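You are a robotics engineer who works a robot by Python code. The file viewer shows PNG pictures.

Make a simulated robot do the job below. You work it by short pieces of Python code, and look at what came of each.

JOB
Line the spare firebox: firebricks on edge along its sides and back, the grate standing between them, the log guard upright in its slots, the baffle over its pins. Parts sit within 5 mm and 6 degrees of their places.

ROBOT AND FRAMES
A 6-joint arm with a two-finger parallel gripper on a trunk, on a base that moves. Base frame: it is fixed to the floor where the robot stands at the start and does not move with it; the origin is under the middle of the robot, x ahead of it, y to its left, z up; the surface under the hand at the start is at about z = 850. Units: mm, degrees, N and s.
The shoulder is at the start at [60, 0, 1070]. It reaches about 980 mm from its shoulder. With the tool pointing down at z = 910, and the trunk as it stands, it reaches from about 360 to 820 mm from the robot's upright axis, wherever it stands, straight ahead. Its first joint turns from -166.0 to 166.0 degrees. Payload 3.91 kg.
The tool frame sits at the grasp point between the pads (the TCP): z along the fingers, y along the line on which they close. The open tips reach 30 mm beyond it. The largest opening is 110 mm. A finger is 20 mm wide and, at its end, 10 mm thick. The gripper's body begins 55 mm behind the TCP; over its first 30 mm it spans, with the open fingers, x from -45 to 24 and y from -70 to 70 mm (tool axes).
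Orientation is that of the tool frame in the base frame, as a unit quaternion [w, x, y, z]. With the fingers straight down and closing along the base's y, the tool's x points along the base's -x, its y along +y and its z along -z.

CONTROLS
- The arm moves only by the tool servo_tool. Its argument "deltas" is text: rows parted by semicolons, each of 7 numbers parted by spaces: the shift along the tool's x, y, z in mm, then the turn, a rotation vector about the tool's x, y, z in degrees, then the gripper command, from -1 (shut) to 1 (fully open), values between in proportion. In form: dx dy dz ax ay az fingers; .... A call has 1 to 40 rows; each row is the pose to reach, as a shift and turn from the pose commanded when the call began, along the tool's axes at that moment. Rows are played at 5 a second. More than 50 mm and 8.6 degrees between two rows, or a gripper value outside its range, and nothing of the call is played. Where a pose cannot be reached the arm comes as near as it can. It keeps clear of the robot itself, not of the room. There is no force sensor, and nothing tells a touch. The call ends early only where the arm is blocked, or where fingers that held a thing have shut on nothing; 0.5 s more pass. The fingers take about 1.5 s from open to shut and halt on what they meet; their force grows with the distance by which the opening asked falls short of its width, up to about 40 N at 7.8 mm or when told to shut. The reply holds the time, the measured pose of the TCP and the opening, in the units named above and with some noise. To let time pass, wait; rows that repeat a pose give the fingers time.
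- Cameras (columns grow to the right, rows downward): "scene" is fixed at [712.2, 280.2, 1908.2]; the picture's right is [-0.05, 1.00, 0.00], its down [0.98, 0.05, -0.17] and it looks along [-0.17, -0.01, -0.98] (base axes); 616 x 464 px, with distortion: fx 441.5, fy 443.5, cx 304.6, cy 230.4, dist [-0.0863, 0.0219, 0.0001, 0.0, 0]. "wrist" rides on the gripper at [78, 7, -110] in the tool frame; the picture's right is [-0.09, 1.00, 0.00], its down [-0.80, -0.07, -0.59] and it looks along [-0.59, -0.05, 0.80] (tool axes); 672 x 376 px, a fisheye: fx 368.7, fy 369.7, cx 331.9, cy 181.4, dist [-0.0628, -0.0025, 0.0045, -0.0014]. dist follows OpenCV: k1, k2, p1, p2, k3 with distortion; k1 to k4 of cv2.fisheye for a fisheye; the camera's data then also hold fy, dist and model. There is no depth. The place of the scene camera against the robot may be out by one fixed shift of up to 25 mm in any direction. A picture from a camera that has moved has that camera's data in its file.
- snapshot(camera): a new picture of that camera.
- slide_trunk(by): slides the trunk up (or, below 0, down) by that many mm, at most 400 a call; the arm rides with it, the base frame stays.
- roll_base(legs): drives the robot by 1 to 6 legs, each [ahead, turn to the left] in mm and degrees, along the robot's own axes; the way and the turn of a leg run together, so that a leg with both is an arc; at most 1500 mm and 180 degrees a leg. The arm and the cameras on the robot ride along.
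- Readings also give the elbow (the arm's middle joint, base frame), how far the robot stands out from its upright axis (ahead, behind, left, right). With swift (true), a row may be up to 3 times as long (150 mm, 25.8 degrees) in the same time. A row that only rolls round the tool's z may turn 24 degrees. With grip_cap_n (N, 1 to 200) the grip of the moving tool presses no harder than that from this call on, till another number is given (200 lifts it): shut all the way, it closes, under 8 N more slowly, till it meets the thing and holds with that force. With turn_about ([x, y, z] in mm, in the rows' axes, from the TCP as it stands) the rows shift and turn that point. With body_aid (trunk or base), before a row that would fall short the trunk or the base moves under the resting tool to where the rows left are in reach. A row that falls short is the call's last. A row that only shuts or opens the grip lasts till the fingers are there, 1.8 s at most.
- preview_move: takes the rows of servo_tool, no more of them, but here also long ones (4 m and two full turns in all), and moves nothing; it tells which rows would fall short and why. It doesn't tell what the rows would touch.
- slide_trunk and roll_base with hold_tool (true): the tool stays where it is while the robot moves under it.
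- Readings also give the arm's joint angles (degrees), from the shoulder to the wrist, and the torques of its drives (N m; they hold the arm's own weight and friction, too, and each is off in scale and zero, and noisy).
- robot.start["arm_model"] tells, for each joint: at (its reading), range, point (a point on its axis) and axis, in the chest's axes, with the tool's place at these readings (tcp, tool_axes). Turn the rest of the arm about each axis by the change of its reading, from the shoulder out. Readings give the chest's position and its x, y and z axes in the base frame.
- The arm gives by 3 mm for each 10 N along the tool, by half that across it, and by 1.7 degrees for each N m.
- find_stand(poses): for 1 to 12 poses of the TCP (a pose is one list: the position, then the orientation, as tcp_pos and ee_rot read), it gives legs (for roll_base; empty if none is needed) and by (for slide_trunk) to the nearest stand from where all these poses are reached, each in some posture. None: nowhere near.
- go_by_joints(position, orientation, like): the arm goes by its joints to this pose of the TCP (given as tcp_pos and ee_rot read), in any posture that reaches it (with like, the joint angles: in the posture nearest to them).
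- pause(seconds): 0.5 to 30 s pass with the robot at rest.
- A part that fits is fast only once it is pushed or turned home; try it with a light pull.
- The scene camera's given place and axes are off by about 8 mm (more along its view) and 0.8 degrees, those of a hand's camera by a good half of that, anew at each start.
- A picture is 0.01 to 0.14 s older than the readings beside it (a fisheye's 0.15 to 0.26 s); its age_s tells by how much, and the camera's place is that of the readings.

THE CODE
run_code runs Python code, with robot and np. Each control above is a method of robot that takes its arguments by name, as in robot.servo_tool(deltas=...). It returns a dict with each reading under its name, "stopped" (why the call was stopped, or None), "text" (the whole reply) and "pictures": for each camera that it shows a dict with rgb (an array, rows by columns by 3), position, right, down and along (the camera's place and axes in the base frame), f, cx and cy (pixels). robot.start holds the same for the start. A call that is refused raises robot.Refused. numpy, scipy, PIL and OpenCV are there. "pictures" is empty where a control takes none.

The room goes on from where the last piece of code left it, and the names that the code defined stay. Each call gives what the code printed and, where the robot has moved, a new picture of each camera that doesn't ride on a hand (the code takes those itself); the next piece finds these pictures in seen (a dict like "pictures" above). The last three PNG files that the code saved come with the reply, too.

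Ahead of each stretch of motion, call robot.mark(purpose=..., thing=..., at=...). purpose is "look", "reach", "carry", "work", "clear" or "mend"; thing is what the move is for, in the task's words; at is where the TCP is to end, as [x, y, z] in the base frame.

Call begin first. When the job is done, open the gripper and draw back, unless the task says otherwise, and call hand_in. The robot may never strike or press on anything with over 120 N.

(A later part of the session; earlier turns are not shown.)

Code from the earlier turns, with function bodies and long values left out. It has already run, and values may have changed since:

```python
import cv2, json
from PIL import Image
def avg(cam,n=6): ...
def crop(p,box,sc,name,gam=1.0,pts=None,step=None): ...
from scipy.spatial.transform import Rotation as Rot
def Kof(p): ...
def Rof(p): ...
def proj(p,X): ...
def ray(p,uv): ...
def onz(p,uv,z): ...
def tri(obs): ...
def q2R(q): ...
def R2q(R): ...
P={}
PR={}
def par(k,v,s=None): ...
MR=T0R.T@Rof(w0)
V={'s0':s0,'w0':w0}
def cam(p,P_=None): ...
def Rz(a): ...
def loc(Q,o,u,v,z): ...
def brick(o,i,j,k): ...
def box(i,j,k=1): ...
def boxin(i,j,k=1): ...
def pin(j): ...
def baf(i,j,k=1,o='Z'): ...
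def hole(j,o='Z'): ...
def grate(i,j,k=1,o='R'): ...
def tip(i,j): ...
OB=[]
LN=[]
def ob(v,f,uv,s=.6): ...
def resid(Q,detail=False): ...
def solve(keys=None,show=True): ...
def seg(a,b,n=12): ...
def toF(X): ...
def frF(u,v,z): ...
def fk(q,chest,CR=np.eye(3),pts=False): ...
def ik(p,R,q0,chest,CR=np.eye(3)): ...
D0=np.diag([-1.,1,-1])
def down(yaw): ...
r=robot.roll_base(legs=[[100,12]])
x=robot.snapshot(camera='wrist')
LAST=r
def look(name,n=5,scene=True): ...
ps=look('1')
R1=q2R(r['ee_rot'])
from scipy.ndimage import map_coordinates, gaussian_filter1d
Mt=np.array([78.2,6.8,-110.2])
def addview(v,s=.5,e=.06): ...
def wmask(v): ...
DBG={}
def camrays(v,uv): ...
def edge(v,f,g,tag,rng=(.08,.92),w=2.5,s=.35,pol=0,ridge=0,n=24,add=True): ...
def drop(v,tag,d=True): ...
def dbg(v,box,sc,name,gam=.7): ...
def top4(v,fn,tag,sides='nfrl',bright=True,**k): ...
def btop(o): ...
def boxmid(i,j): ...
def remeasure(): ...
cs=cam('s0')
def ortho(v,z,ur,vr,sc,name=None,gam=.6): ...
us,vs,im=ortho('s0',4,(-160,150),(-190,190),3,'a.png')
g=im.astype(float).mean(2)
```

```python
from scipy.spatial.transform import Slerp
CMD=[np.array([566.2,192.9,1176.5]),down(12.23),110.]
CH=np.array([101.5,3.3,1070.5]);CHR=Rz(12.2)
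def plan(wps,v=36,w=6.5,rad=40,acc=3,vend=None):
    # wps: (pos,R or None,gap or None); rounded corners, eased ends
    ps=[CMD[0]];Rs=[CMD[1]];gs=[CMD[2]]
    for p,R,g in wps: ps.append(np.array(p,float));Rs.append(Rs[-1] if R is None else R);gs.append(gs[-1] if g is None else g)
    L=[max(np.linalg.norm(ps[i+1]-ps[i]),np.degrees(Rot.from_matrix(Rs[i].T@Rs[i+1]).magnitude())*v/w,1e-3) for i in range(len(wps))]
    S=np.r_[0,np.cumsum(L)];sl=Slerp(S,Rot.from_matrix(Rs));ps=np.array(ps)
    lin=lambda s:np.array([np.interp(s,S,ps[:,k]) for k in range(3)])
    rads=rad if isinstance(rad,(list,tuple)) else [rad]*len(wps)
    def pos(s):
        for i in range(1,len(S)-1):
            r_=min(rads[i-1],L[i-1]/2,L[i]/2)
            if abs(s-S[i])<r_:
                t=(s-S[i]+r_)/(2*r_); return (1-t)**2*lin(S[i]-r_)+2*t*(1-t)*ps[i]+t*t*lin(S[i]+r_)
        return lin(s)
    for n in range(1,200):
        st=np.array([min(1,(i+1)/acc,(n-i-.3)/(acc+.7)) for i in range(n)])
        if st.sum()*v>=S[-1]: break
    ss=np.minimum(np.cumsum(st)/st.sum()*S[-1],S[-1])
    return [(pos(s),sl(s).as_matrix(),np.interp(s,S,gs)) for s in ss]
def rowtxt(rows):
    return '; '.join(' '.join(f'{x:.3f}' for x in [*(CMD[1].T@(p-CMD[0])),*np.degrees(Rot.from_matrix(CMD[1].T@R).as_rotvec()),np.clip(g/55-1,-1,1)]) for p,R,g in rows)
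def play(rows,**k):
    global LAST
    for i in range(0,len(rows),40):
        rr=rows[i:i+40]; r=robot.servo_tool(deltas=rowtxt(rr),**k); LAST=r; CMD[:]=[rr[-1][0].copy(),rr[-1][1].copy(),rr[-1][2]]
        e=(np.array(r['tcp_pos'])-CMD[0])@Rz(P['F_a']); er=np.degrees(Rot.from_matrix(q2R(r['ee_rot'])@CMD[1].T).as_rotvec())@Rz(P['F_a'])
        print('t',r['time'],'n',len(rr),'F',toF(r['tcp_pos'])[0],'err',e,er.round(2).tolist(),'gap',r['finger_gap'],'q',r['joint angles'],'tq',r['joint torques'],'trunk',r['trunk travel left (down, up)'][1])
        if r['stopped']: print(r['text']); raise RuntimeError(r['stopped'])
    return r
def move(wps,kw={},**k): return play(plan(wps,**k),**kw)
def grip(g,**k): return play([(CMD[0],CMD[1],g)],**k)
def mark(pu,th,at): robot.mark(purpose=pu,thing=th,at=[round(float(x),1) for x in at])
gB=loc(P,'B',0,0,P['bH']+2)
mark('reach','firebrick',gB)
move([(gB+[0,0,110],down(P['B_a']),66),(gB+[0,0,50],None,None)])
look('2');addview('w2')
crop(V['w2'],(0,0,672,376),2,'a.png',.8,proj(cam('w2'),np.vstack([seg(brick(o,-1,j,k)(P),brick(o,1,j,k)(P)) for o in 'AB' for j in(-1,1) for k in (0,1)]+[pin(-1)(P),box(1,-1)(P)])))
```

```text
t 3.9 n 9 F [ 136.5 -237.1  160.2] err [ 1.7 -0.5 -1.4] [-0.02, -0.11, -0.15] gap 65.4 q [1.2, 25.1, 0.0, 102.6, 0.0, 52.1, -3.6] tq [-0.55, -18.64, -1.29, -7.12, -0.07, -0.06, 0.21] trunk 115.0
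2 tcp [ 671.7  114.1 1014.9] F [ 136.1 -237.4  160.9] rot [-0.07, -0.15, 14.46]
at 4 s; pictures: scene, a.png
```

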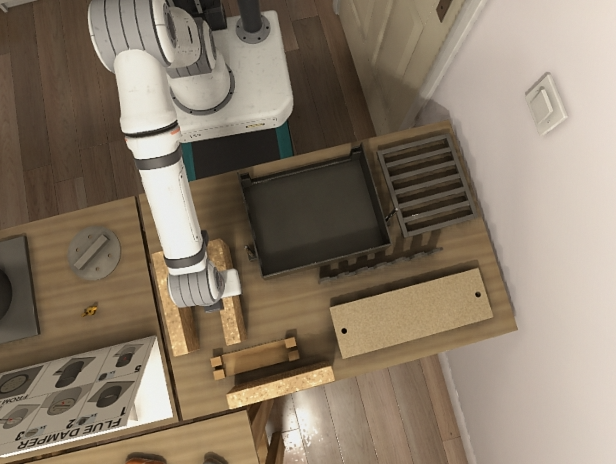

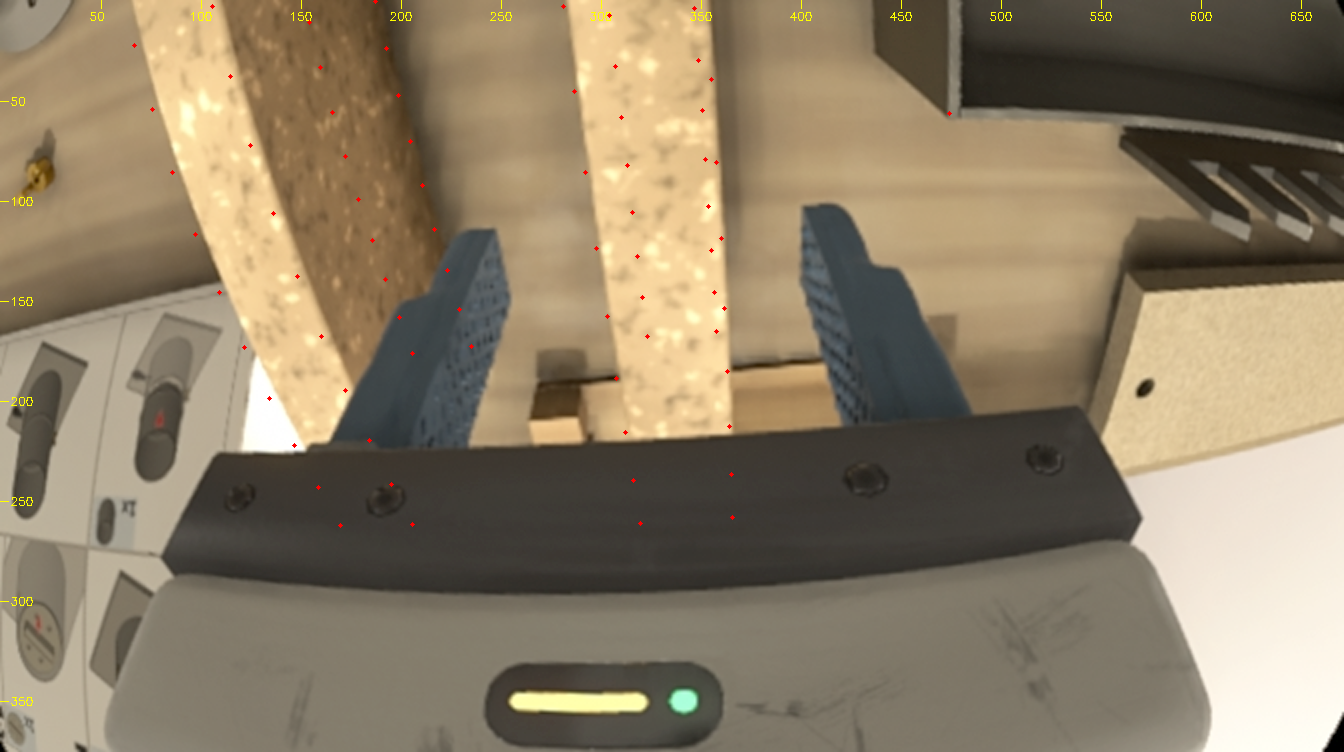

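```python
def blob(v,X,r=6,dark=True):
    u0=proj(cam(v),X)[0]; im=V[v]['rgb'].astype(float).mean(2)
    for it in range(3):
        x0,y0=int(round(u0[0])),int(round(u0[1])); pa=im[y0-r:y0+r+1,x0-r:x0+r+1]
        if not dark: pa=-pa
        bg=np.percentile(pa,70); w=np.clip((bg-pa)/(bg-pa.min())*2.5-.6,0,1); yy,xx=np.mgrid[-r:r+1,-r:r+1]
        u0=np.array([x0+(w*xx).sum()/w.sum(),y0+(w*yy).sum()/w.sum()])
    return u0
v='w2'
top4(v,btop('B'),'B','rl',w=5);top4(v,btop('A'),'A','rl',w=5);top4(v,baf,'Z','nfr',w=4)
ob(v,hole(-1),blob(v,hole(-1)(P),9),.4)
solve(show=False)
top4(v,boxmid,'F','f',bright=False,ridge=1,rng=(.03,.6));top4(v,boxmid,'F','r',bright=False,ridge=1,rng=(.88,.98))
edge(v,boxin(1,-1,1),boxin(1,1,1),'inb',pol=box(2,0),s=.5,rng=(.03,.6))
edge(v,boxin(-1,-1,1),boxin(1,-1,1),'inr',pol=box(1,-2),s=.5,rng=(.88,.99))
edge(v,box(1,-1,0),box(1,-1,1),'vert',s=.5)
ob(v,box(1,-1,0),(437.3,26),1)
par('Z_T',16,10)
def bafb(i,j,o='Z'): return lambda Q:loc(Q,o,i*Q['Z_D']/2,j*Q['Z_W']/2,Q['Z_H']-Q['Z_T'])
def tipg(i,j,g): return lambda Q:np.array([i*Q['fw'],j*g/2,Q['fz']])
solve()
crop(V[v],(520,50,672,250),6,'a.png',.6,proj(cam(v),np.vstack([seg(baf(-1,-1,0)(P),baf(1,-1,0)(P)),seg(baf(-1,-1,0)(P),baf(-1,1,0)(P))])))
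crop(V[v],(220,0,520,170),4,'b.png',.6,np.vstack([proj(cam('tool'),[tipg(i,j,65.5)(P) for i in(-1,1) for j in(-1,1)]),proj(cam(v),box(1,-1,0)(P))]+list(DBG[v].values())))
```

```text
cost 40.7 311
  big s0 [390.3 244.2] [ 1.6 -0. ]
cost 56.6 324
  big s0 [390.3 244.2] [ 1.5 -0.1]
  line w2 Ff [0.9 0.8]
s_tx -6.2±4.1; s_rx 0.1±0.2; w_tx 2.3±0.4; w_rx -0.2±0.1; s_ty 3.7±3.4; s_ry 0.8±0.2; w_ty 3.5±0.5; w_ry 0.3±0.1; s_tz 17.1±2.8; s_rz 0.6±0.2; w_tz 0.2±0.6; w_rz -0.5±0.1; tz 848.6±1.8; A_x 703.0±1.0; A_y -0.3±0.8; A_a 17.3±0.2; A_L 229.1±0.9; B_x 673.5±0.8; B_y 115.4±0.5; B_a 14.9±0.2; B_L 229.4±0.9; C_x 870.1±1.5; C_y 249.3±1.1; C_a 107.3±0.3; C_L 229.8±1.0; bT 31.6±0.2; bH 110.7±1.5; F_x 474.5±1.0; F_y 306.3±0.9; F_a 16.5±0.2; F_D 252.9±1.5; F_W 306.1±1.1; F_H 82.3±1.5; F_t 3.3±0.3; F_f 7.8±1.6; pin_u 62.0±0.8; pin_v 166.1±0.7; pin_H 155.7±1.7; Z_x 703.6±1.4; Z_y 548.3±1.8; Z_a 16.4±0.2; Z_D 121.3±0.6; Z_W 373.7±1.6; Z_H 30.2±1.6; Z_hu 0.1±0.5; R_x 389.4±3.5; R_y 587.4±3.6; R_a 17.4±0.3; R_D 226.3±2.8; R_W 193.7±2.6; R_H 30.0±10.0; fw 9.2±0.2; fz 30.0±0.5; Z_T 16.0±10.0
at 4 s; pictures: a.png, b.png
```

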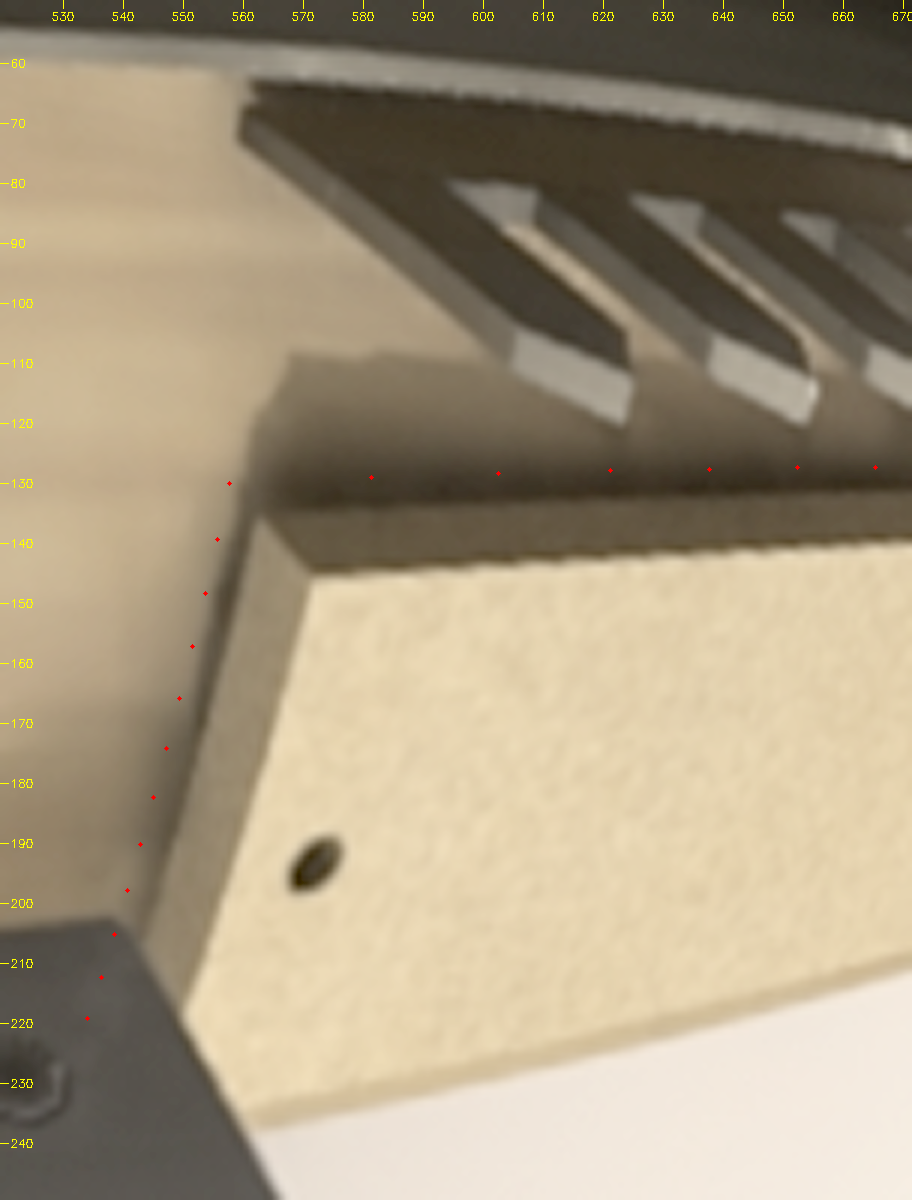

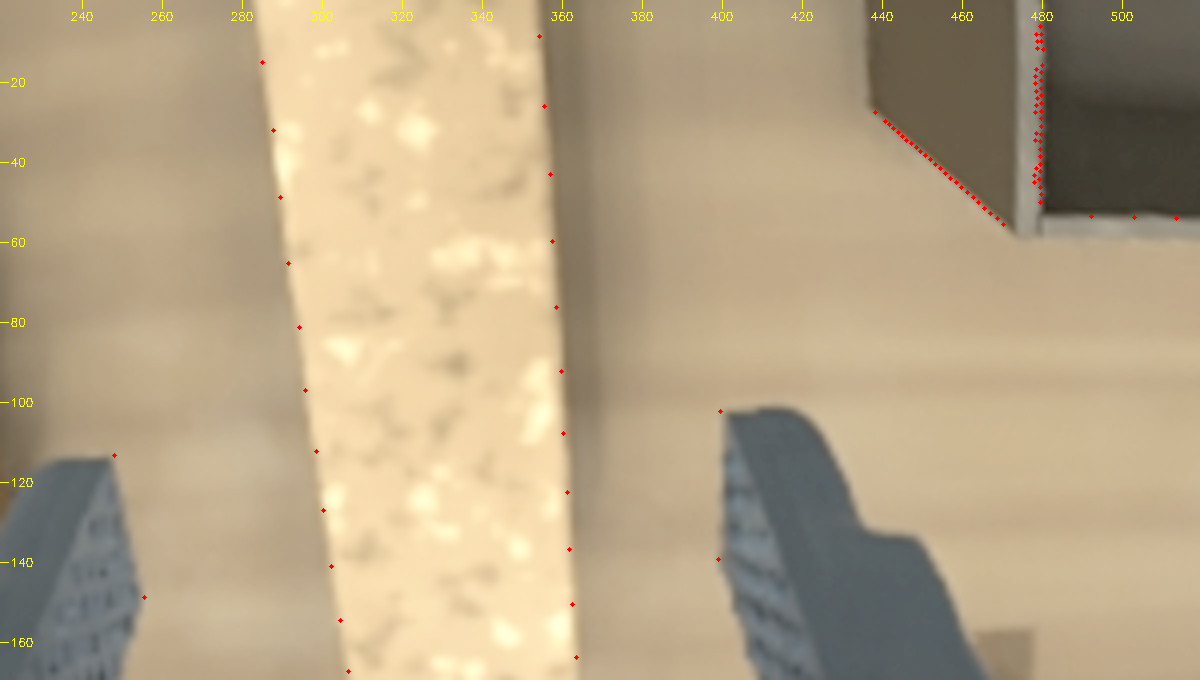

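```python
for v in('w0','w1','w2'):
    for t in('Ff','Fr'): drop(v,t)
v='w2'
edge(v,box(-1,-1),box(1,-1),'outr',pol=box(1,2),s=.4,rng=(.88,.99))
edge(v,box(1,-1),box(1,1),'outb',pol=box(2,0),s=.5,rng=(.03,.3))
edge(v,box(1,-1),box(1,1),'outb2',pol=box(0,0),s=.5,rng=(.33,.7))
edge(v,boxin(1,-1,0),boxin(1,1,0),'floorb',w=5,rng=(.15,.7),s=.6)
top4(v,bafb,'Zb','nr',w=4)
PR['bH']=(114,2.5);PR['F_t']=(4,.5)
solve()
gB=loc(P,'B',0,0,P['bH']+2)
BIAS=V['w2']['tcp']-CMD[0]; print(BIAS)
CMD[0]=CMD[0]+.8*BIAS; CMD[1]=Rot.from_matrix([CMD[1],V['w2']['R']]).mean([.25,.75]).as_matrix()
mark('reach','firebrick',gB)
move([(gB,down(P['B_a']),56)],v=25)
look('3')
grip(0)
look('4')
mark('carry','firebrick',frF(7,132,122))
move([(gB+[0,0,185],None,None),(frF(6,100,300),down(P['F_a']),None),(frF(6,127,228),None,None)],v=32,rad=[45,40])
look('5')
crop(V['w4'],(0,0,672,376),2,'a.png',.8);crop(V['w5'],(0,0,672,376),2,'b.png',.7);crop(V['s5'],(225,90,465,290),5,'c.png',.7)
```

```text
cost 43.9 324
  big s0 [390.3 244.2] [1.7 0.1]
s_tx -4.6±4.1; s_rx 0.2±0.2; w_tx 2.4±0.4; w_rx -0.2±0.1; s_ty 3.6±3.3; s_ry 0.8±0.2; w_ty 3.5±0.5; w_ry 0.3±0.1; s_tz 17.6±2.9; s_rz 0.6±0.1; w_tz 0.2±0.6; w_rz -0.5±0.1; tz 847.9±1.8; A_x 702.7±1.0; A_y -0.4±0.7; A_a 17.3±0.2; A_L 229.2±1.0; B_x 673.2±0.8; B_y 115.4±0.5; B_a 14.9±0.2; B_L 229.4±0.9; C_x 870.2±1.5; C_y 249.1±1.1; C_a 107.2±0.3; C_L 229.8±1.0; bT 31.6±0.2; bH 111.5±1.3; F_x 474.3±1.0; F_y 306.8±1.0; F_a 16.4±0.2; F_D 254.0±1.6; F_W 307.3±1.1; F_H 81.7±1.3; F_t 3.7±0.2; F_f 7.5±1.4; pin_u 62.3±0.8; pin_v 166.4±0.8; pin_H 155.8±1.6; Z_x 703.9±1.4; Z_y 548.5±1.9; Z_a 16.4±0.2; Z_D 121.3±0.6; Z_W 374.0±1.6; Z_H 30.6±1.5; Z_hu 0.2±0.5; R_x 389.3±3.5; R_y 588.4±3.7; R_a 17.3±0.3; R_D 226.7±2.8; R_W 194.0±2.6; R_H 30.0±10.0; fw 9.2±0.2; fz 30.0±0.5; Z_T 19.6±0.4
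[ 1.5 -0.4 -0.7]
t 5.4 n 5 F [ 137.  -238.5  112. ] err [ 0.3  1.3 -1.6] [-0.02, -0.11, 0.08] gap 56.0 q [1.0, 29.9, 0.0, 104.6, 0.0, 45.5, -3.9] tq [-0.51, -18.94, -1.24, -6.7, -0.05, -0.08, 0.21] trunk 115.0
3 tcp [675.2 116.7 961.2] F [ 139.  -239.1  113.3] rot [-0.12, -0.02, 15.04]
t 6.3 n 1 F [ 137.  -239.   112.3] err [ 0.3  0.8 -1.3] [0.1, -0.13, 0.08] gap 31.9 q [1.0, 29.8, 0.0, 104.6, 0.1, 45.5, -3.9] tq [-1.62, -18.82, -1.38, -6.61, 0.31, -0.04, 0.13] trunk 115.0
4 tcp [673.9 117.4 961.4] F [ 138.  -238.1  113.4] rot [0.05, 0.02, 14.94]
t 12.1 n 23 F [  6.6 126.5 230.2] err [ 0.6 -0.5  2.2] [0.15, 0.21, 0.27] gap 31.9 q [-43.3, 18.6, 0.0, 101.7, 0.1, 59.7, 38.8] tq [-0.28, -25.14, -1.26, -13.37, -0.05, 0.14, 0.18] trunk 115.0
5 tcp [ 445.5  431.2 1078.1] F [  7.6 127.4 230.1] rot [-0.04, 0.09, 16.57]
at 12 s; pictures: scene, a.png, b.png, c.png
```

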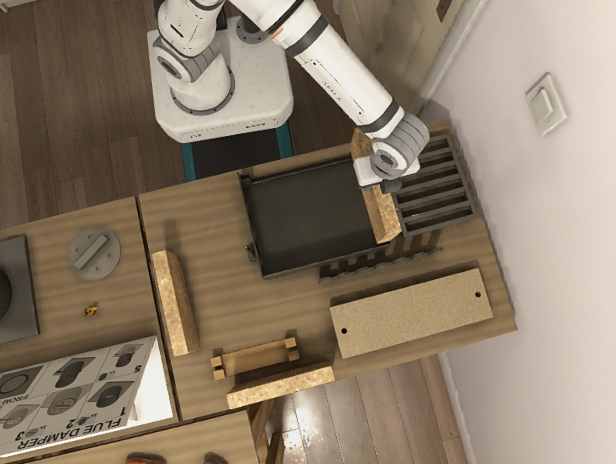

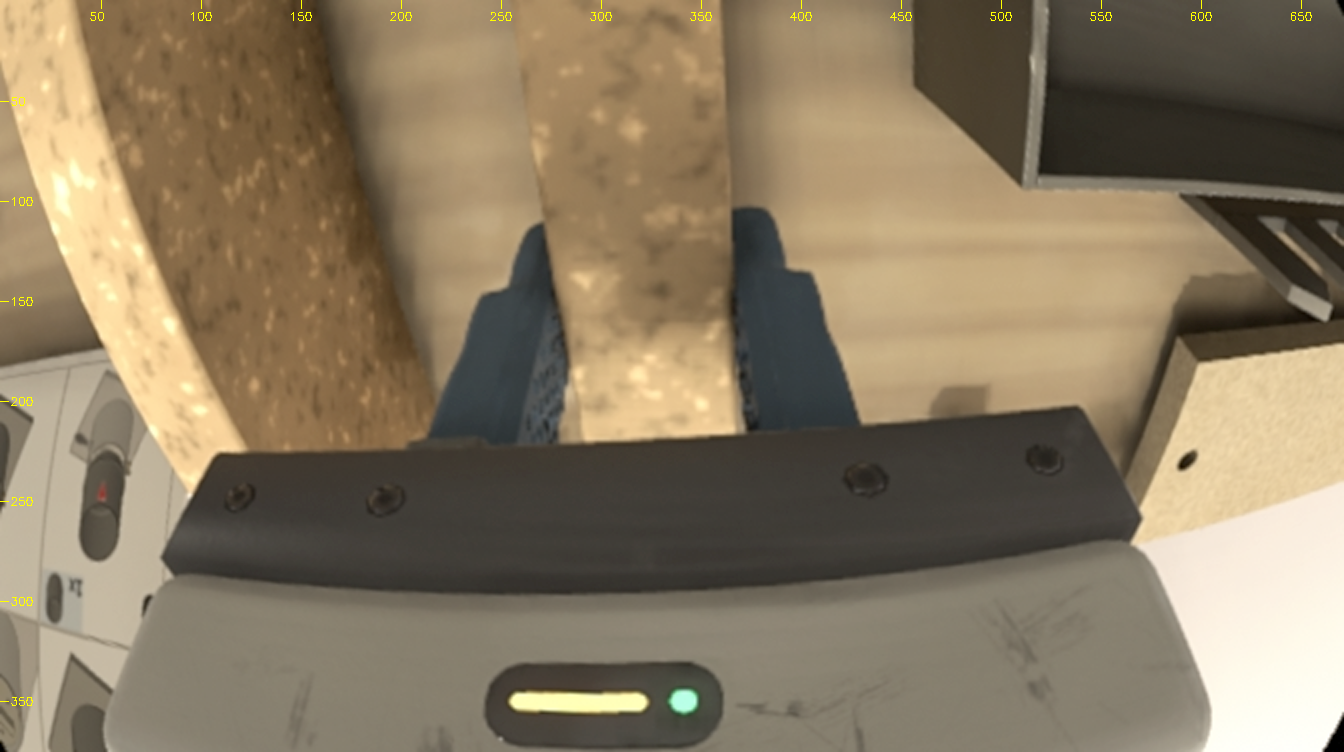

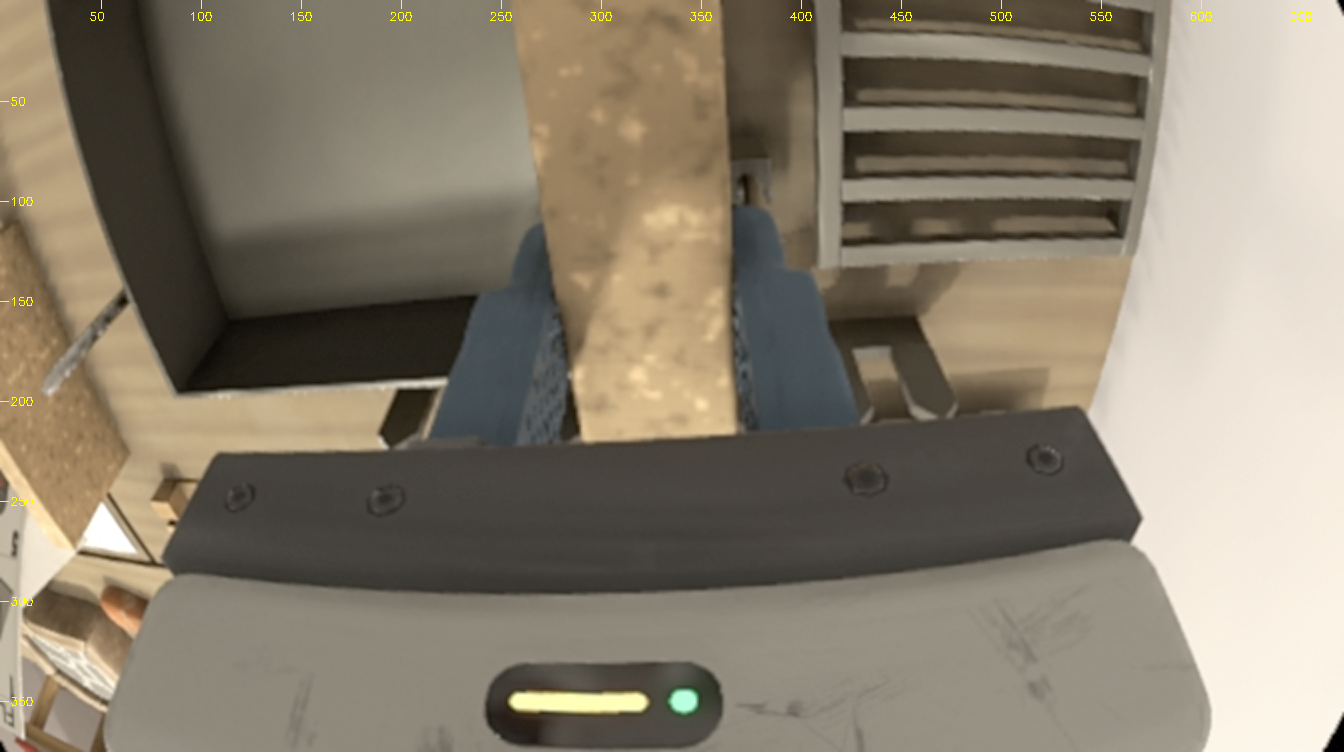

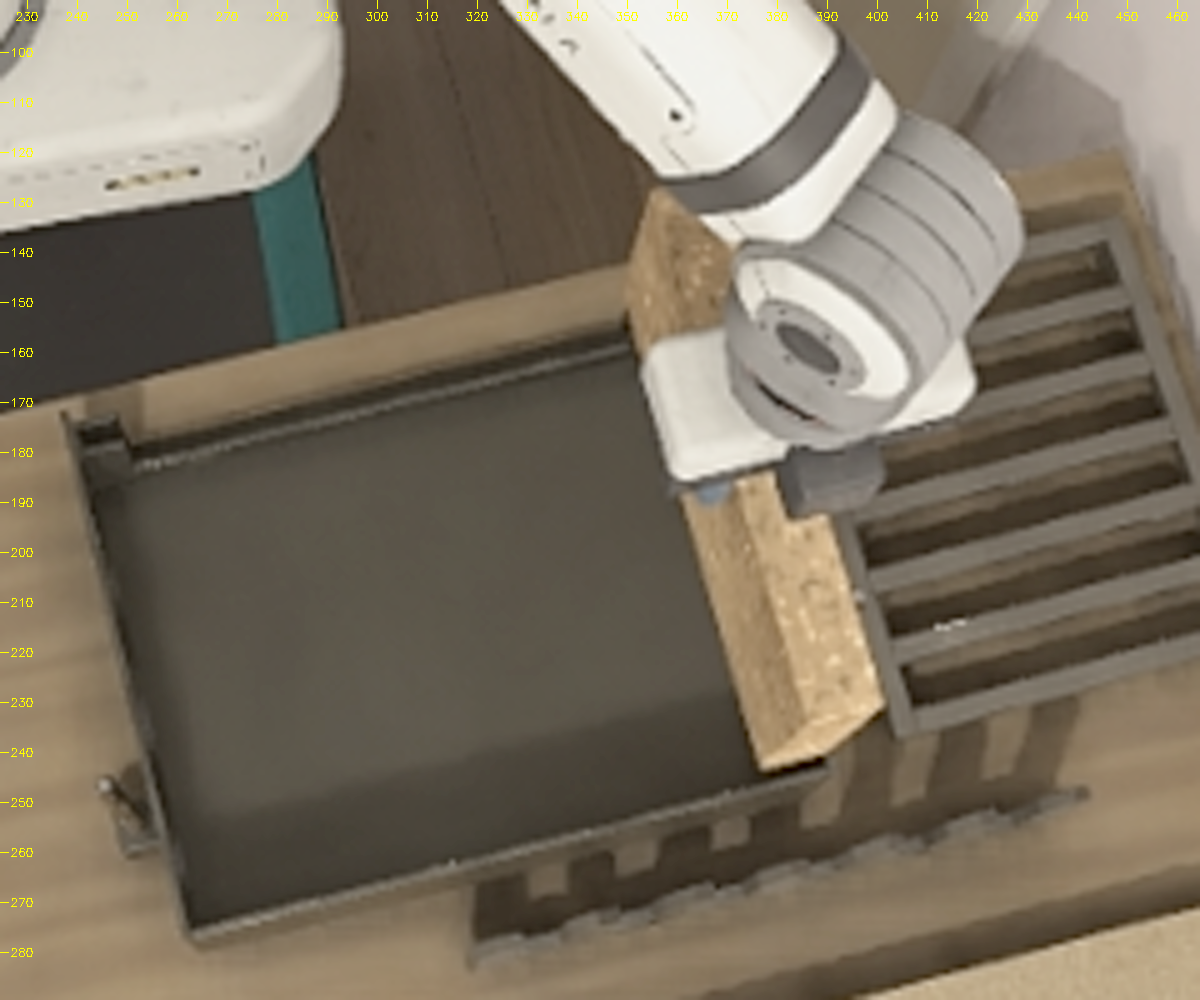

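```python
def tp(Q,v):
    p=V[v]; d=np.array([Q[v+'_d'+a] for a in'xyz']); E=Rot.from_rotvec(np.radians([Q[v+'_e'+a] for a in'xyz'])).as_matrix()
    R=E@p['R']; return p['position']+d-R@Mt,R
def heldbrick(o,v0,v1):
    def mk(i,j,k):
        def f(Q):
            p0,R0=tp(Q,v0);p1,R1=tp(Q,v1); c=R0.T@(brick(o,0,0,1)(Q)-p0)
            return p1+R1@np.array([c[0]-i*Q[o+'_L']/2,j*Q['bT']/2,c[2]+(1-k)*Q['bH']])
        return f
    return mk
for v in('w3','w4','w5'): addview(v,.6,.08)
for v in('w3','w4'):
    top4(v,btop('A'),'A','rl',w=5);top4(v,baf,'Z','nfr',w=4);top4(v,bafb,'Zb','nr',w=4)
    ob(v,hole(-1),blob(v,hole(-1)(P),9),.4)
    edge(v,boxin(1,-1,1),boxin(1,1,1),'inb',pol=box(2,0),s=.5,rng=(.03,.5),w=4)
    edge(v,boxin(-1,-1,1),boxin(1,-1,1),'inr',pol=box(1,-2),s=.5,rng=(.85,.99),w=4)
    edge(v,box(-1,-1),box(1,-1),'outr',pol=box(1,2),s=.4,rng=(.85,.99),w=4)
    edge(v,box(1,-1,0),box(1,-1,1),'vert',s=.5,w=4);edge(v,box(-1,-1,0),box(1,-1,0),'botr',s=.5,w=4,rng=(.88,.99))
    edge(v,boxin(1,-1,0),boxin(1,1,0),'floorb',w=5,rng=(.2,.7),s=.6)
top4('w3',btop('B'),'B','rl',w=5)
v='w5'
edge(v,boxin(1,-1,1),boxin(1,1,1),'inb',pol=box(2,0),s=.4,rng=(.03,.45),w=4)
edge(v,boxin(-1,-1,1),boxin(1,-1,1),'inr',pol=box(1,-2),s=.5,rng=(.45,.98),w=4)
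edge(v,boxin(1,-1,0),boxin(1,1,0),'floorb',w=5,rng=(.1,.5),s=.4)
edge(v,boxin(-1,-1,0),boxin(1,-1,0),'floorr',w=5,rng=(.45,.95),s=.4)
top4(v,grate,'R','fr',w=5); top4('s0',grate,'R','r',s=.3); top4('w1',grate,'R','f',rng=(.2,.9),w=3)
hb=heldbrick('B','w4','w5')
top4('w5',lambda i,j:hb(i,j,1),'hb','rl',bright=False,w=5,rng=(.2,.55))
edge('s5',hb(-1,-1,0),hb(1,-1,0),'b1',rng=(.55,.95),s=.3);edge('s5',hb(1,-1,0),hb(1,1,0),'b2',rng=(.2,.8),s=.3,pol=hb(0,0,0));edge('s5',hb(1,1,0),hb(1,1,1),'b3',rng=(.4,.9),s=.3,pol=hb(0,0,0))
edge('s5',hb(-1,1,1),hb(1,1,1),'b4',rng=(.7,.97),s=.3,pol=hb(1,0,0));edge('s5',hb(-1,-1,0),hb(-1,-1,1),'b5',rng=(.2,.8),s=.4,pol=hb(0,0,0))
solve()
print(toF([hb(i,j,0)(P) for i in(-1,1) for j in(-1,1)]), toF(tp(P,'w5')[0]),toF(CMD[0]))
cs=cam('s0')
print(toF(onz(cs,[(244,187.5),(251,185.5),(351,161.5),(358.5,160)],P['tz']+P['F_f'])), P['F_D']/2-P['F_t'],P['F_W']/2-P['F_t'])
dbg('w5',(0,0,672,260),2,'a.png');dbg('s5',(330,110,430,260),7,'b.png');dbg('w4',(0,0,672,280),2,'c.png')
```

```text
no edge w3 Zf
no edge w4 Zf
no edge w4 inr
no edge w4 outr
weak w3 Br
cost 67.7 422
  big s0 [262.2 277.6] [-1.  0.]
  big s0 [390.3 244.2] [1.7 0. ]
s_tx -3.2±3.5; s_rx 0.2±0.2; w_tx 2.0±0.2; w_rx -0.2±0.1; s_ty 4.5±2.5; s_ry 0.7±0.1; w_ty 3.4±0.4; w_ry 0.4±0.1; s_tz 16.5±1.6; s_rz 0.7±0.1; w_tz 0.1±0.6; w_rz -0.4±0.1; tz 847.4±1.1; A_x 702.7±0.6; A_y 0.3±0.5; A_a 17.1±0.1; A_L 228.8±0.6; B_x 673.4±0.5; B_y 115.7±0.3; B_a 14.8±0.1; B_L 228.9±0.5; C_x 870.0±0.9; C_y 249.1±0.6; C_a 107.2±0.2; C_L 229.3±0.7; bT 31.7±0.1; bH 112.9±0.9; F_x 475.1±0.8; F_y 306.7±0.6; F_a 16.4±0.1; F_D 253.2±1.3; F_W 306.7±0.6; F_H 84.2±0.6; F_t 3.6±0.1; F_f 10.0±0.7; pin_u 62.0±0.8; pin_v 166.1±0.4; pin_H 157.6±1.1; Z_x 704.2±0.9; Z_y 547.5±0.9; Z_a 16.4±0.1; Z_D 121.0±0.4; Z_W 372.7±0.9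; Z_H 33.8±0.9; Z_hu 0.1±0.3; R_x 388.8±1.1; R_y 589.3±1.2; R_a 17.2±0.2; R_D 227.2±1.7; R_W 194.2±1.4; R_H 27.3±1.8; fw 9.2±0.2; fz 30.0±0.5; Z_T 19.7±0.2
[[-109.4  111.5  117.4]
 [-109.5  143.3  117.3]
 [ 119.5  112.2  116.9]
 [ 119.4  143.9  116.9]] [[  6.  127.8 230.7]] [[  5.2 127.3 228.6]]
[[-108.8 -148.5   10. ]
 [-109.5 -130.4   10. ]
 [-108.9  129.7   10. ]
 [-108.1  149.3   10. ]] 122.98957834225229 149.73570339774696
at 12 s; pictures: a.png, b.png, c.png
```

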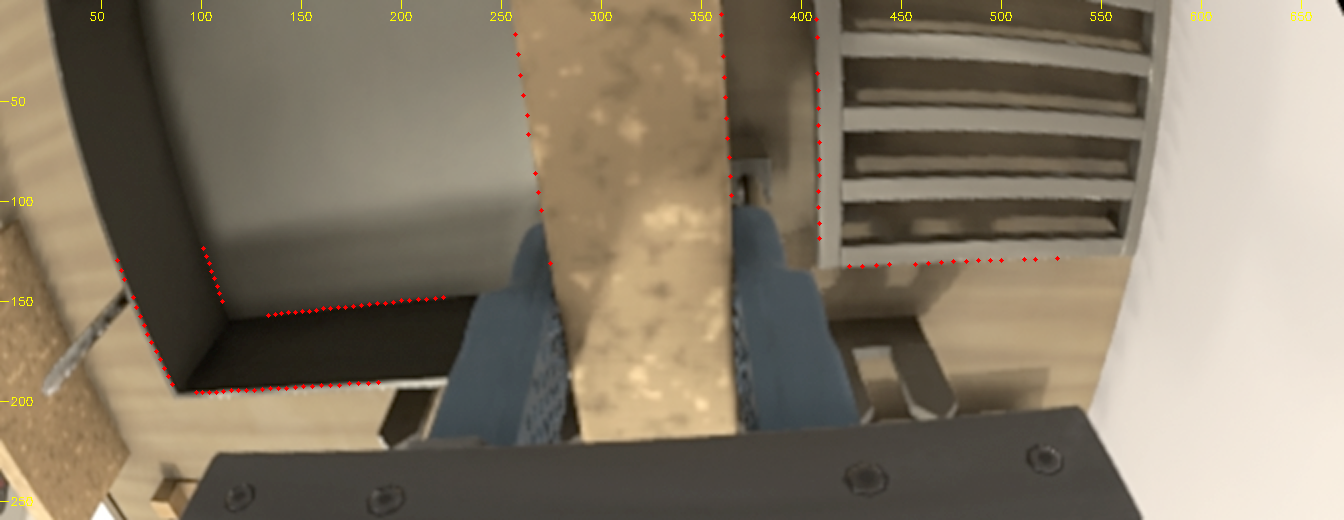

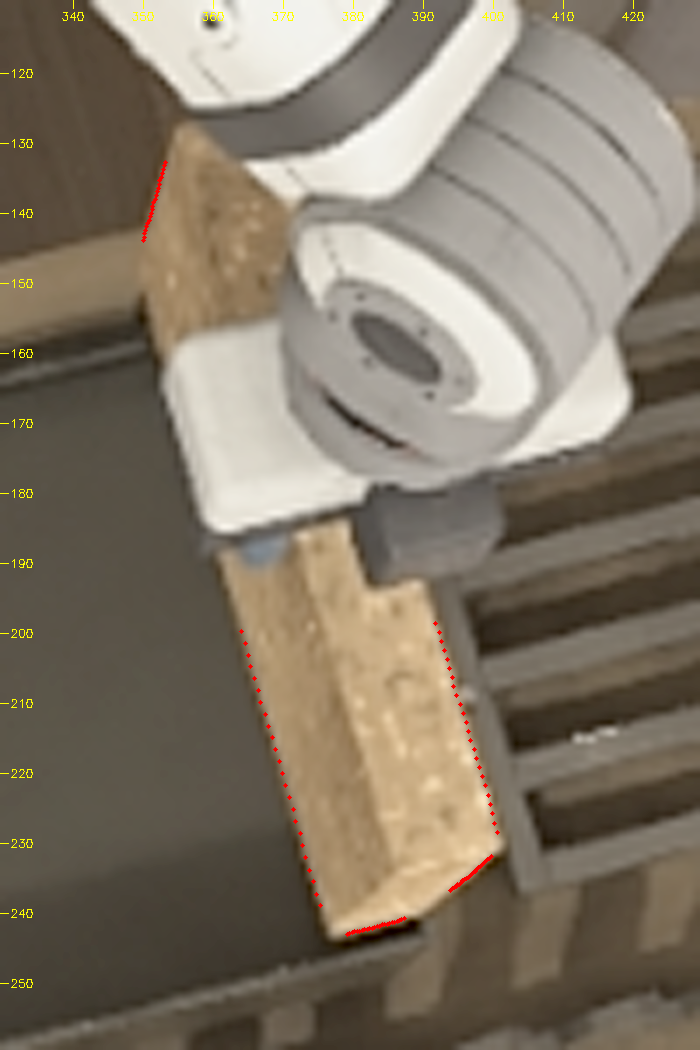

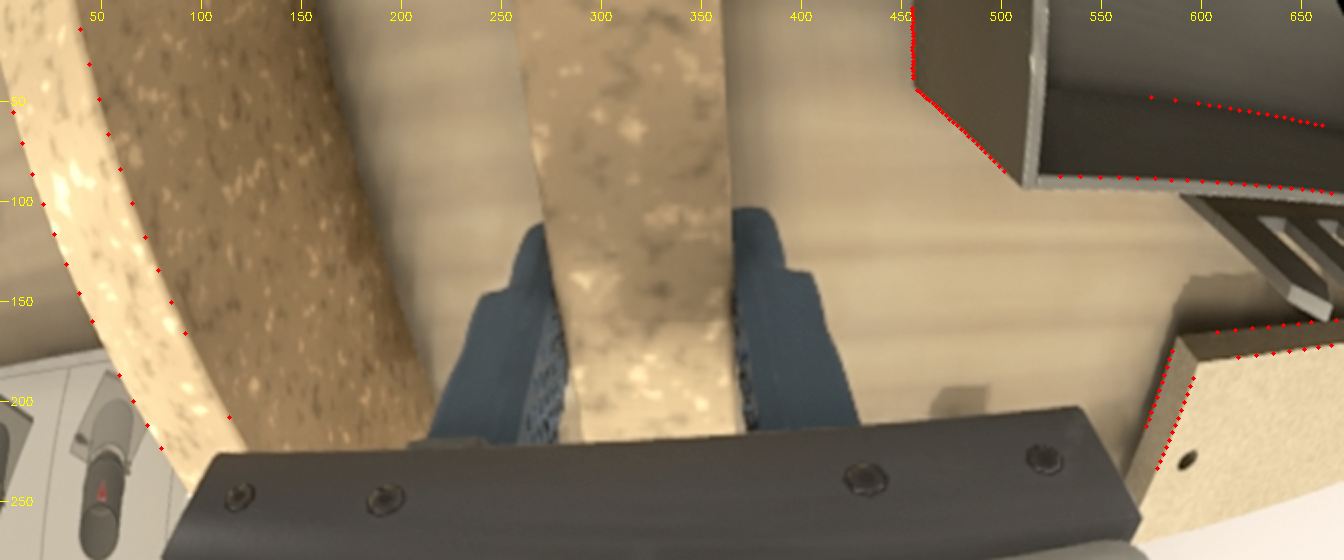

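```python
def dF(u,v,z): return Rz(P['F_a'])@np.array([u,v,z],float)
c0=CMD[0].copy()
mark('carry','firebrick',c0+dF(1.7,4.9,-108))
move([(c0+dF(1.7,2.7,-22),Rz(-.15)@CMD[1],None),(c0+dF(1.7,2.9,-66),None,None)],v=16,rad=8)
look('6')
crop(V['w6'],(0,0,672,376),2,'a.png',.7);crop(V['s6'],(330,110,430,260),7,'b.png',.7)
```

```text
t 13.7 n 7 F [  6.4 131.8 163.2] err [-0.4  1.6  0.7] [0.13, 0.1, 0.42] gap 31.9 q [-43.7, 23.4, 0.0, 105.9, 0.1, 50.6, 39.2] tq [-0.46, -26.46, -1.27, -12.2, -0.02, 0.16, 0.19] trunk 115.0
6 tcp [ 444.5  434.6 1010.8] F [  6.7 131.2 163.5] rot [0.02, -0.04, 16.59]
at 14 s; pictures: scene, a.png, b.png
```

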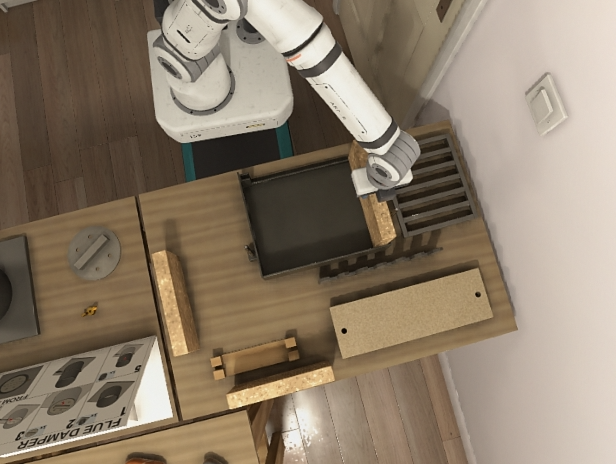

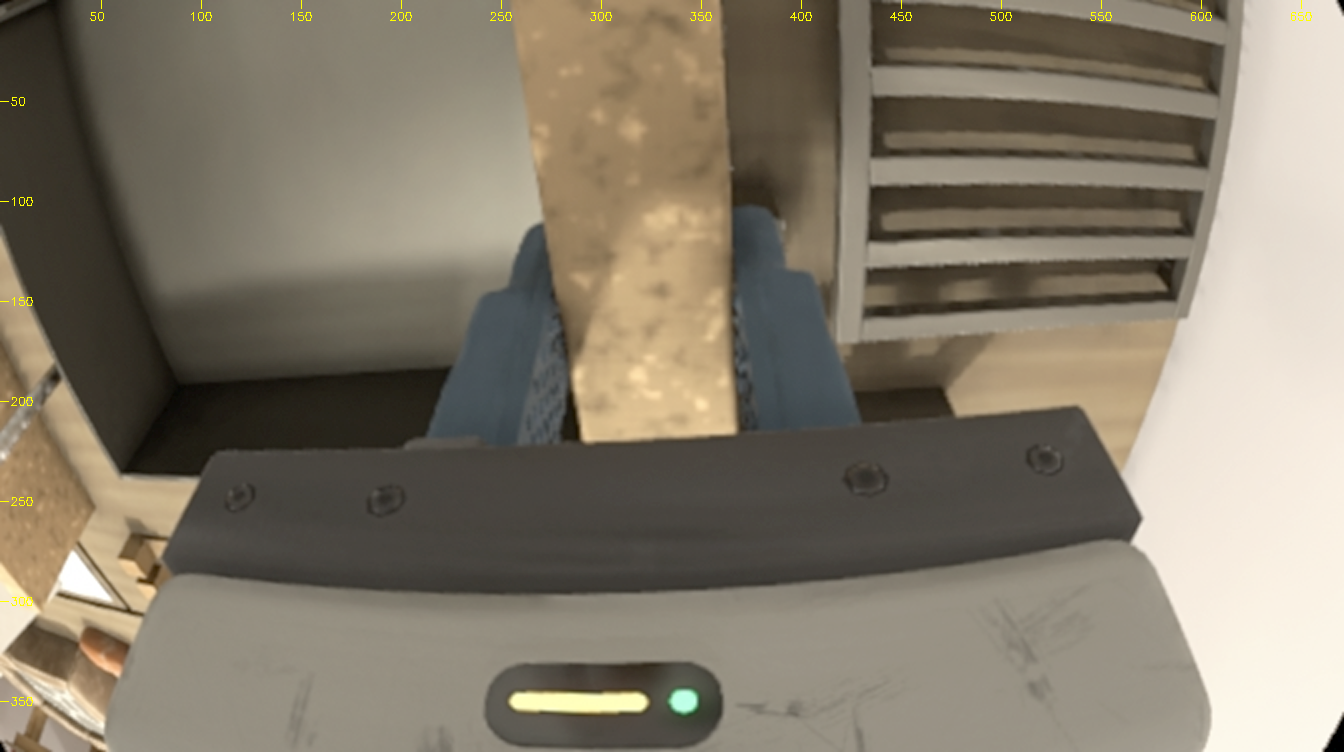

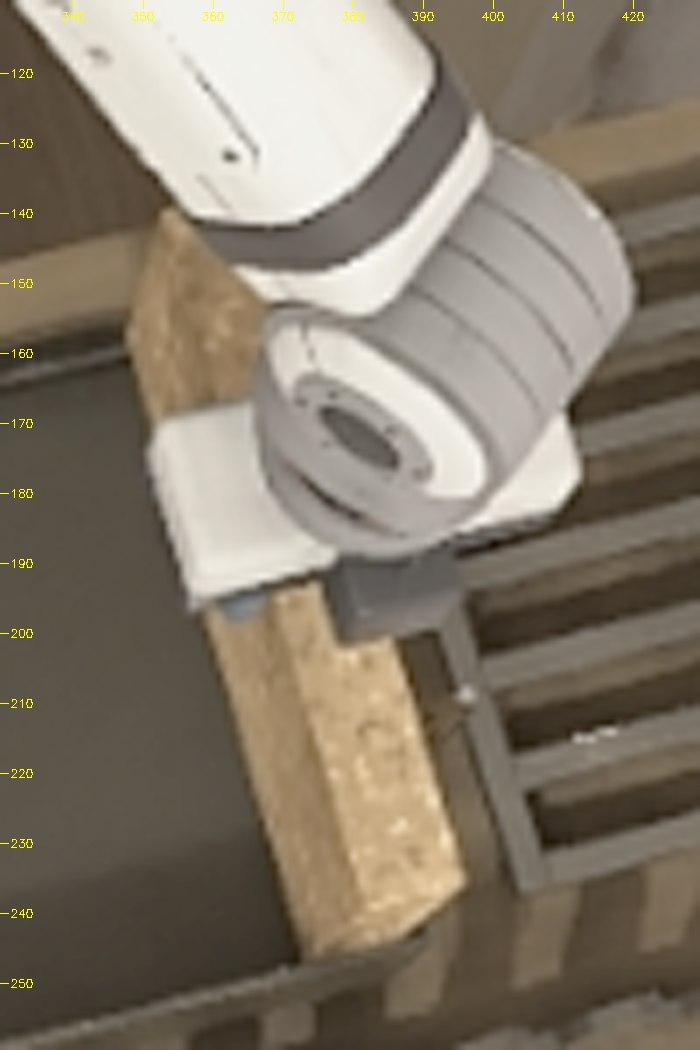

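```python
move([(c0+dF(2.2,5.0,-109.5),Rz(-.15)@CMD[1],None)],v=16)
look('7')
```

```text
t 15.1 n 6 F [  5.8 132.3 123.4] err [-1.6  0.   4.4] [0.0, 0.0, 0.33] gap 31.9 q [-43.9, 27.1, 0.0, 107.5, 0.0, 45.4, 39.6] tq [-1.27, -23.02, -1.38, -9.34, -0.07, -0.53, 0.31] trunk 115.0
7 tcp [442.8 435.9 970.4] F [  5.5 133.  123. ] rot [-0.04, -0.0, 16.51]
at 15 s; pictures: scene
```

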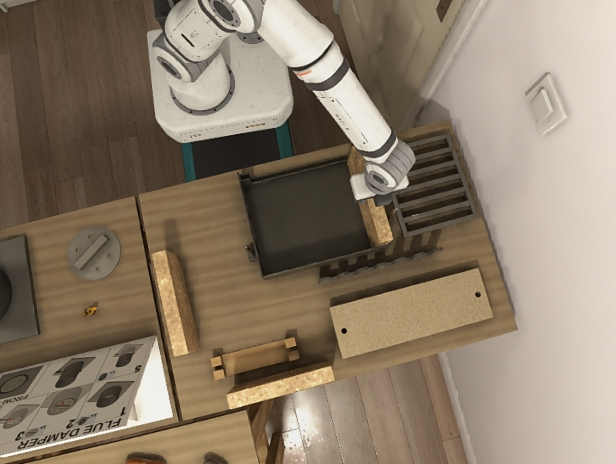

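```python
mark('clear','firebrick',frF(7,132,230))
grip(50)
gA=loc(P,'A',0,0,P['bH']+1)
mark('reach','firebrick',gA)
move([(frF(7,132,245),None,58),(gA+[0,0,125],down(P['A_a']),64),(gA+[0,0,48],None,None)],v=42)
look('8');addview('w8',.6,.08)
par('L_x',frF(6,133,0)[0]);par('L_y',frF(6,133,0)[1]);par('L_a',16.5)
def inbrick(o,src): return lambda i,j,k=1:(lambda Q:loc(Q,o,i*Q[src+'_L']/2,j*Q['bT']/2,Q['F_f']+k*Q['bH']))
bL=inbrick('L','B')
top4('s8',bL,'L',s=.3);edge('s8',bL(-1,-1,0),bL(1,-1,0),'Lb',s=.3,pol=bL(0,1))
v='w8';top4(v,btop('A'),'A','rl',w=5);top4(v,baf,'Z','nr',w=4);edge(v,box(1,-1,0),box(1,-1,1),'vert',s=.5,w=4)
edge(v,brick('C',-1,1,0),brick('C',1,1,0),'Cb',w=4,s=1)
v='w6';addview(v,.6,.08)
edge(v,boxin(1,-1,0),boxin(1,1,0),'floorb',w=5,rng=(.1,.5),s=.4);top4(v,grate,'R','fr',w=4);edge(v,box(-1,-1),box(1,-1),'outr',rng=(.5,.98),w=4,s=1)
solve()
print(toF([bL(i,j)(P) for i in(-1,1) for j in(-1,1)]))
dbg('s8',(225,110,465,290),5,'a.png');dbg('w8',(0,0,672,280),2,'b.png')
```

```text
t 16.1 n 1 F [  5.6 131.7 120.3] err [-1.8 -0.6  1.3] [0.11, -0.02, -0.01] gap 50.1 q [-43.9, 27.3, 0.0, 107.7, 0.1, 45.0, 39.8] tq [-0.31, -18.42, -1.24, -6.53, -0.07, 0.01, 0.22] trunk 115.0
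t 20.6 n 20 F [ 130.2 -359.   161.6] err [-1.8 -0.8 -0.3] [0.0, 0.0, 0.1] gap 63.9 q [13.8, 28.2, 0.0, 98.3, -0.1, 53.6, -18.8] tq [0.02, -19.96, -1.3, -7.2, -0.09, -0.03, 0.16] trunk 115.0
8 tcp [ 703.     1.2 1008.6] F [ 132.6 -357.4  161.3] rot [-0.16, 0.14, 17.25]
no edge w8 Ar
no edge w8 Zn
no edge w8 Cb
cost 83.4 461
  big s0 [262.2 277.6] [-1.   0.1]
  big s0 [390.3 244.2] [1.7 0. ]
  line w6 outr [-2.8 -2.2]
s_tx -4.2±3.2; s_rx 0.2±0.2; w_tx 2.0±0.1; w_rx -0.2±0.1; s_ty 5.0±2.4; s_ry 0.7±0.1; w_ty 3.5±0.4; w_ry 0.4±0.1; s_tz 15.0±1.4; s_rz 0.7±0.1; w_tz 0.1±0.6; w_rz -0.5±0.1; tz 847.4±1.0; A_x 702.4±0.6; A_y 0.9±0.5; A_a 17.3±0.1; A_L 228.4±0.6; B_x 673.1±0.5; B_y 115.9±0.3; B_a 14.8±0.1; B_L 228.6±0.4; C_x 869.4±0.8; C_y 249.2±0.6; C_a 107.2±0.2; C_L 229.0±0.7; bT 31.6±0.1; bH 113.2±0.8; F_x 475.1±0.7; F_y 306.6±0.5; F_a 16.4±0.1; F_D 252.8±1.3; F_W 306.3±0.5; F_H 84.1±0.6; F_t 3.6±0.1; F_f 10.1±0.7; pin_u 61.9±0.8; pin_v 165.8±0.4; pin_H 157.6±1.1; Z_x 703.9±0.8; Z_y 547.0±0.8; Z_a 16.4±0.1; Z_D 120.8±0.4; Z_W 372.2±0.8; Z_H 33.7±0.8; Z_hu 0.1±0.3; R_x 389.0±1.0; R_y 588.7±1.1; R_a 17.2±0.2; R_D 227.0±1.6; R_W 194.0±1.3; R_H 27.0±1.5; fw 9.2±0.2; fz 30.0±0.5; Z_T 19.6±0.2; L_x 442.2±0.7; L_y 435.8±0.7; L_a 16.6±0.3
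[[-109.4  117.   123.2]
 [-109.4  148.7  123.2]
 [ 119.2  117.7  123.2]
 [ 119.1  149.3  123.2]]
at 21 s; pictures: scene, a.png, b.png
```

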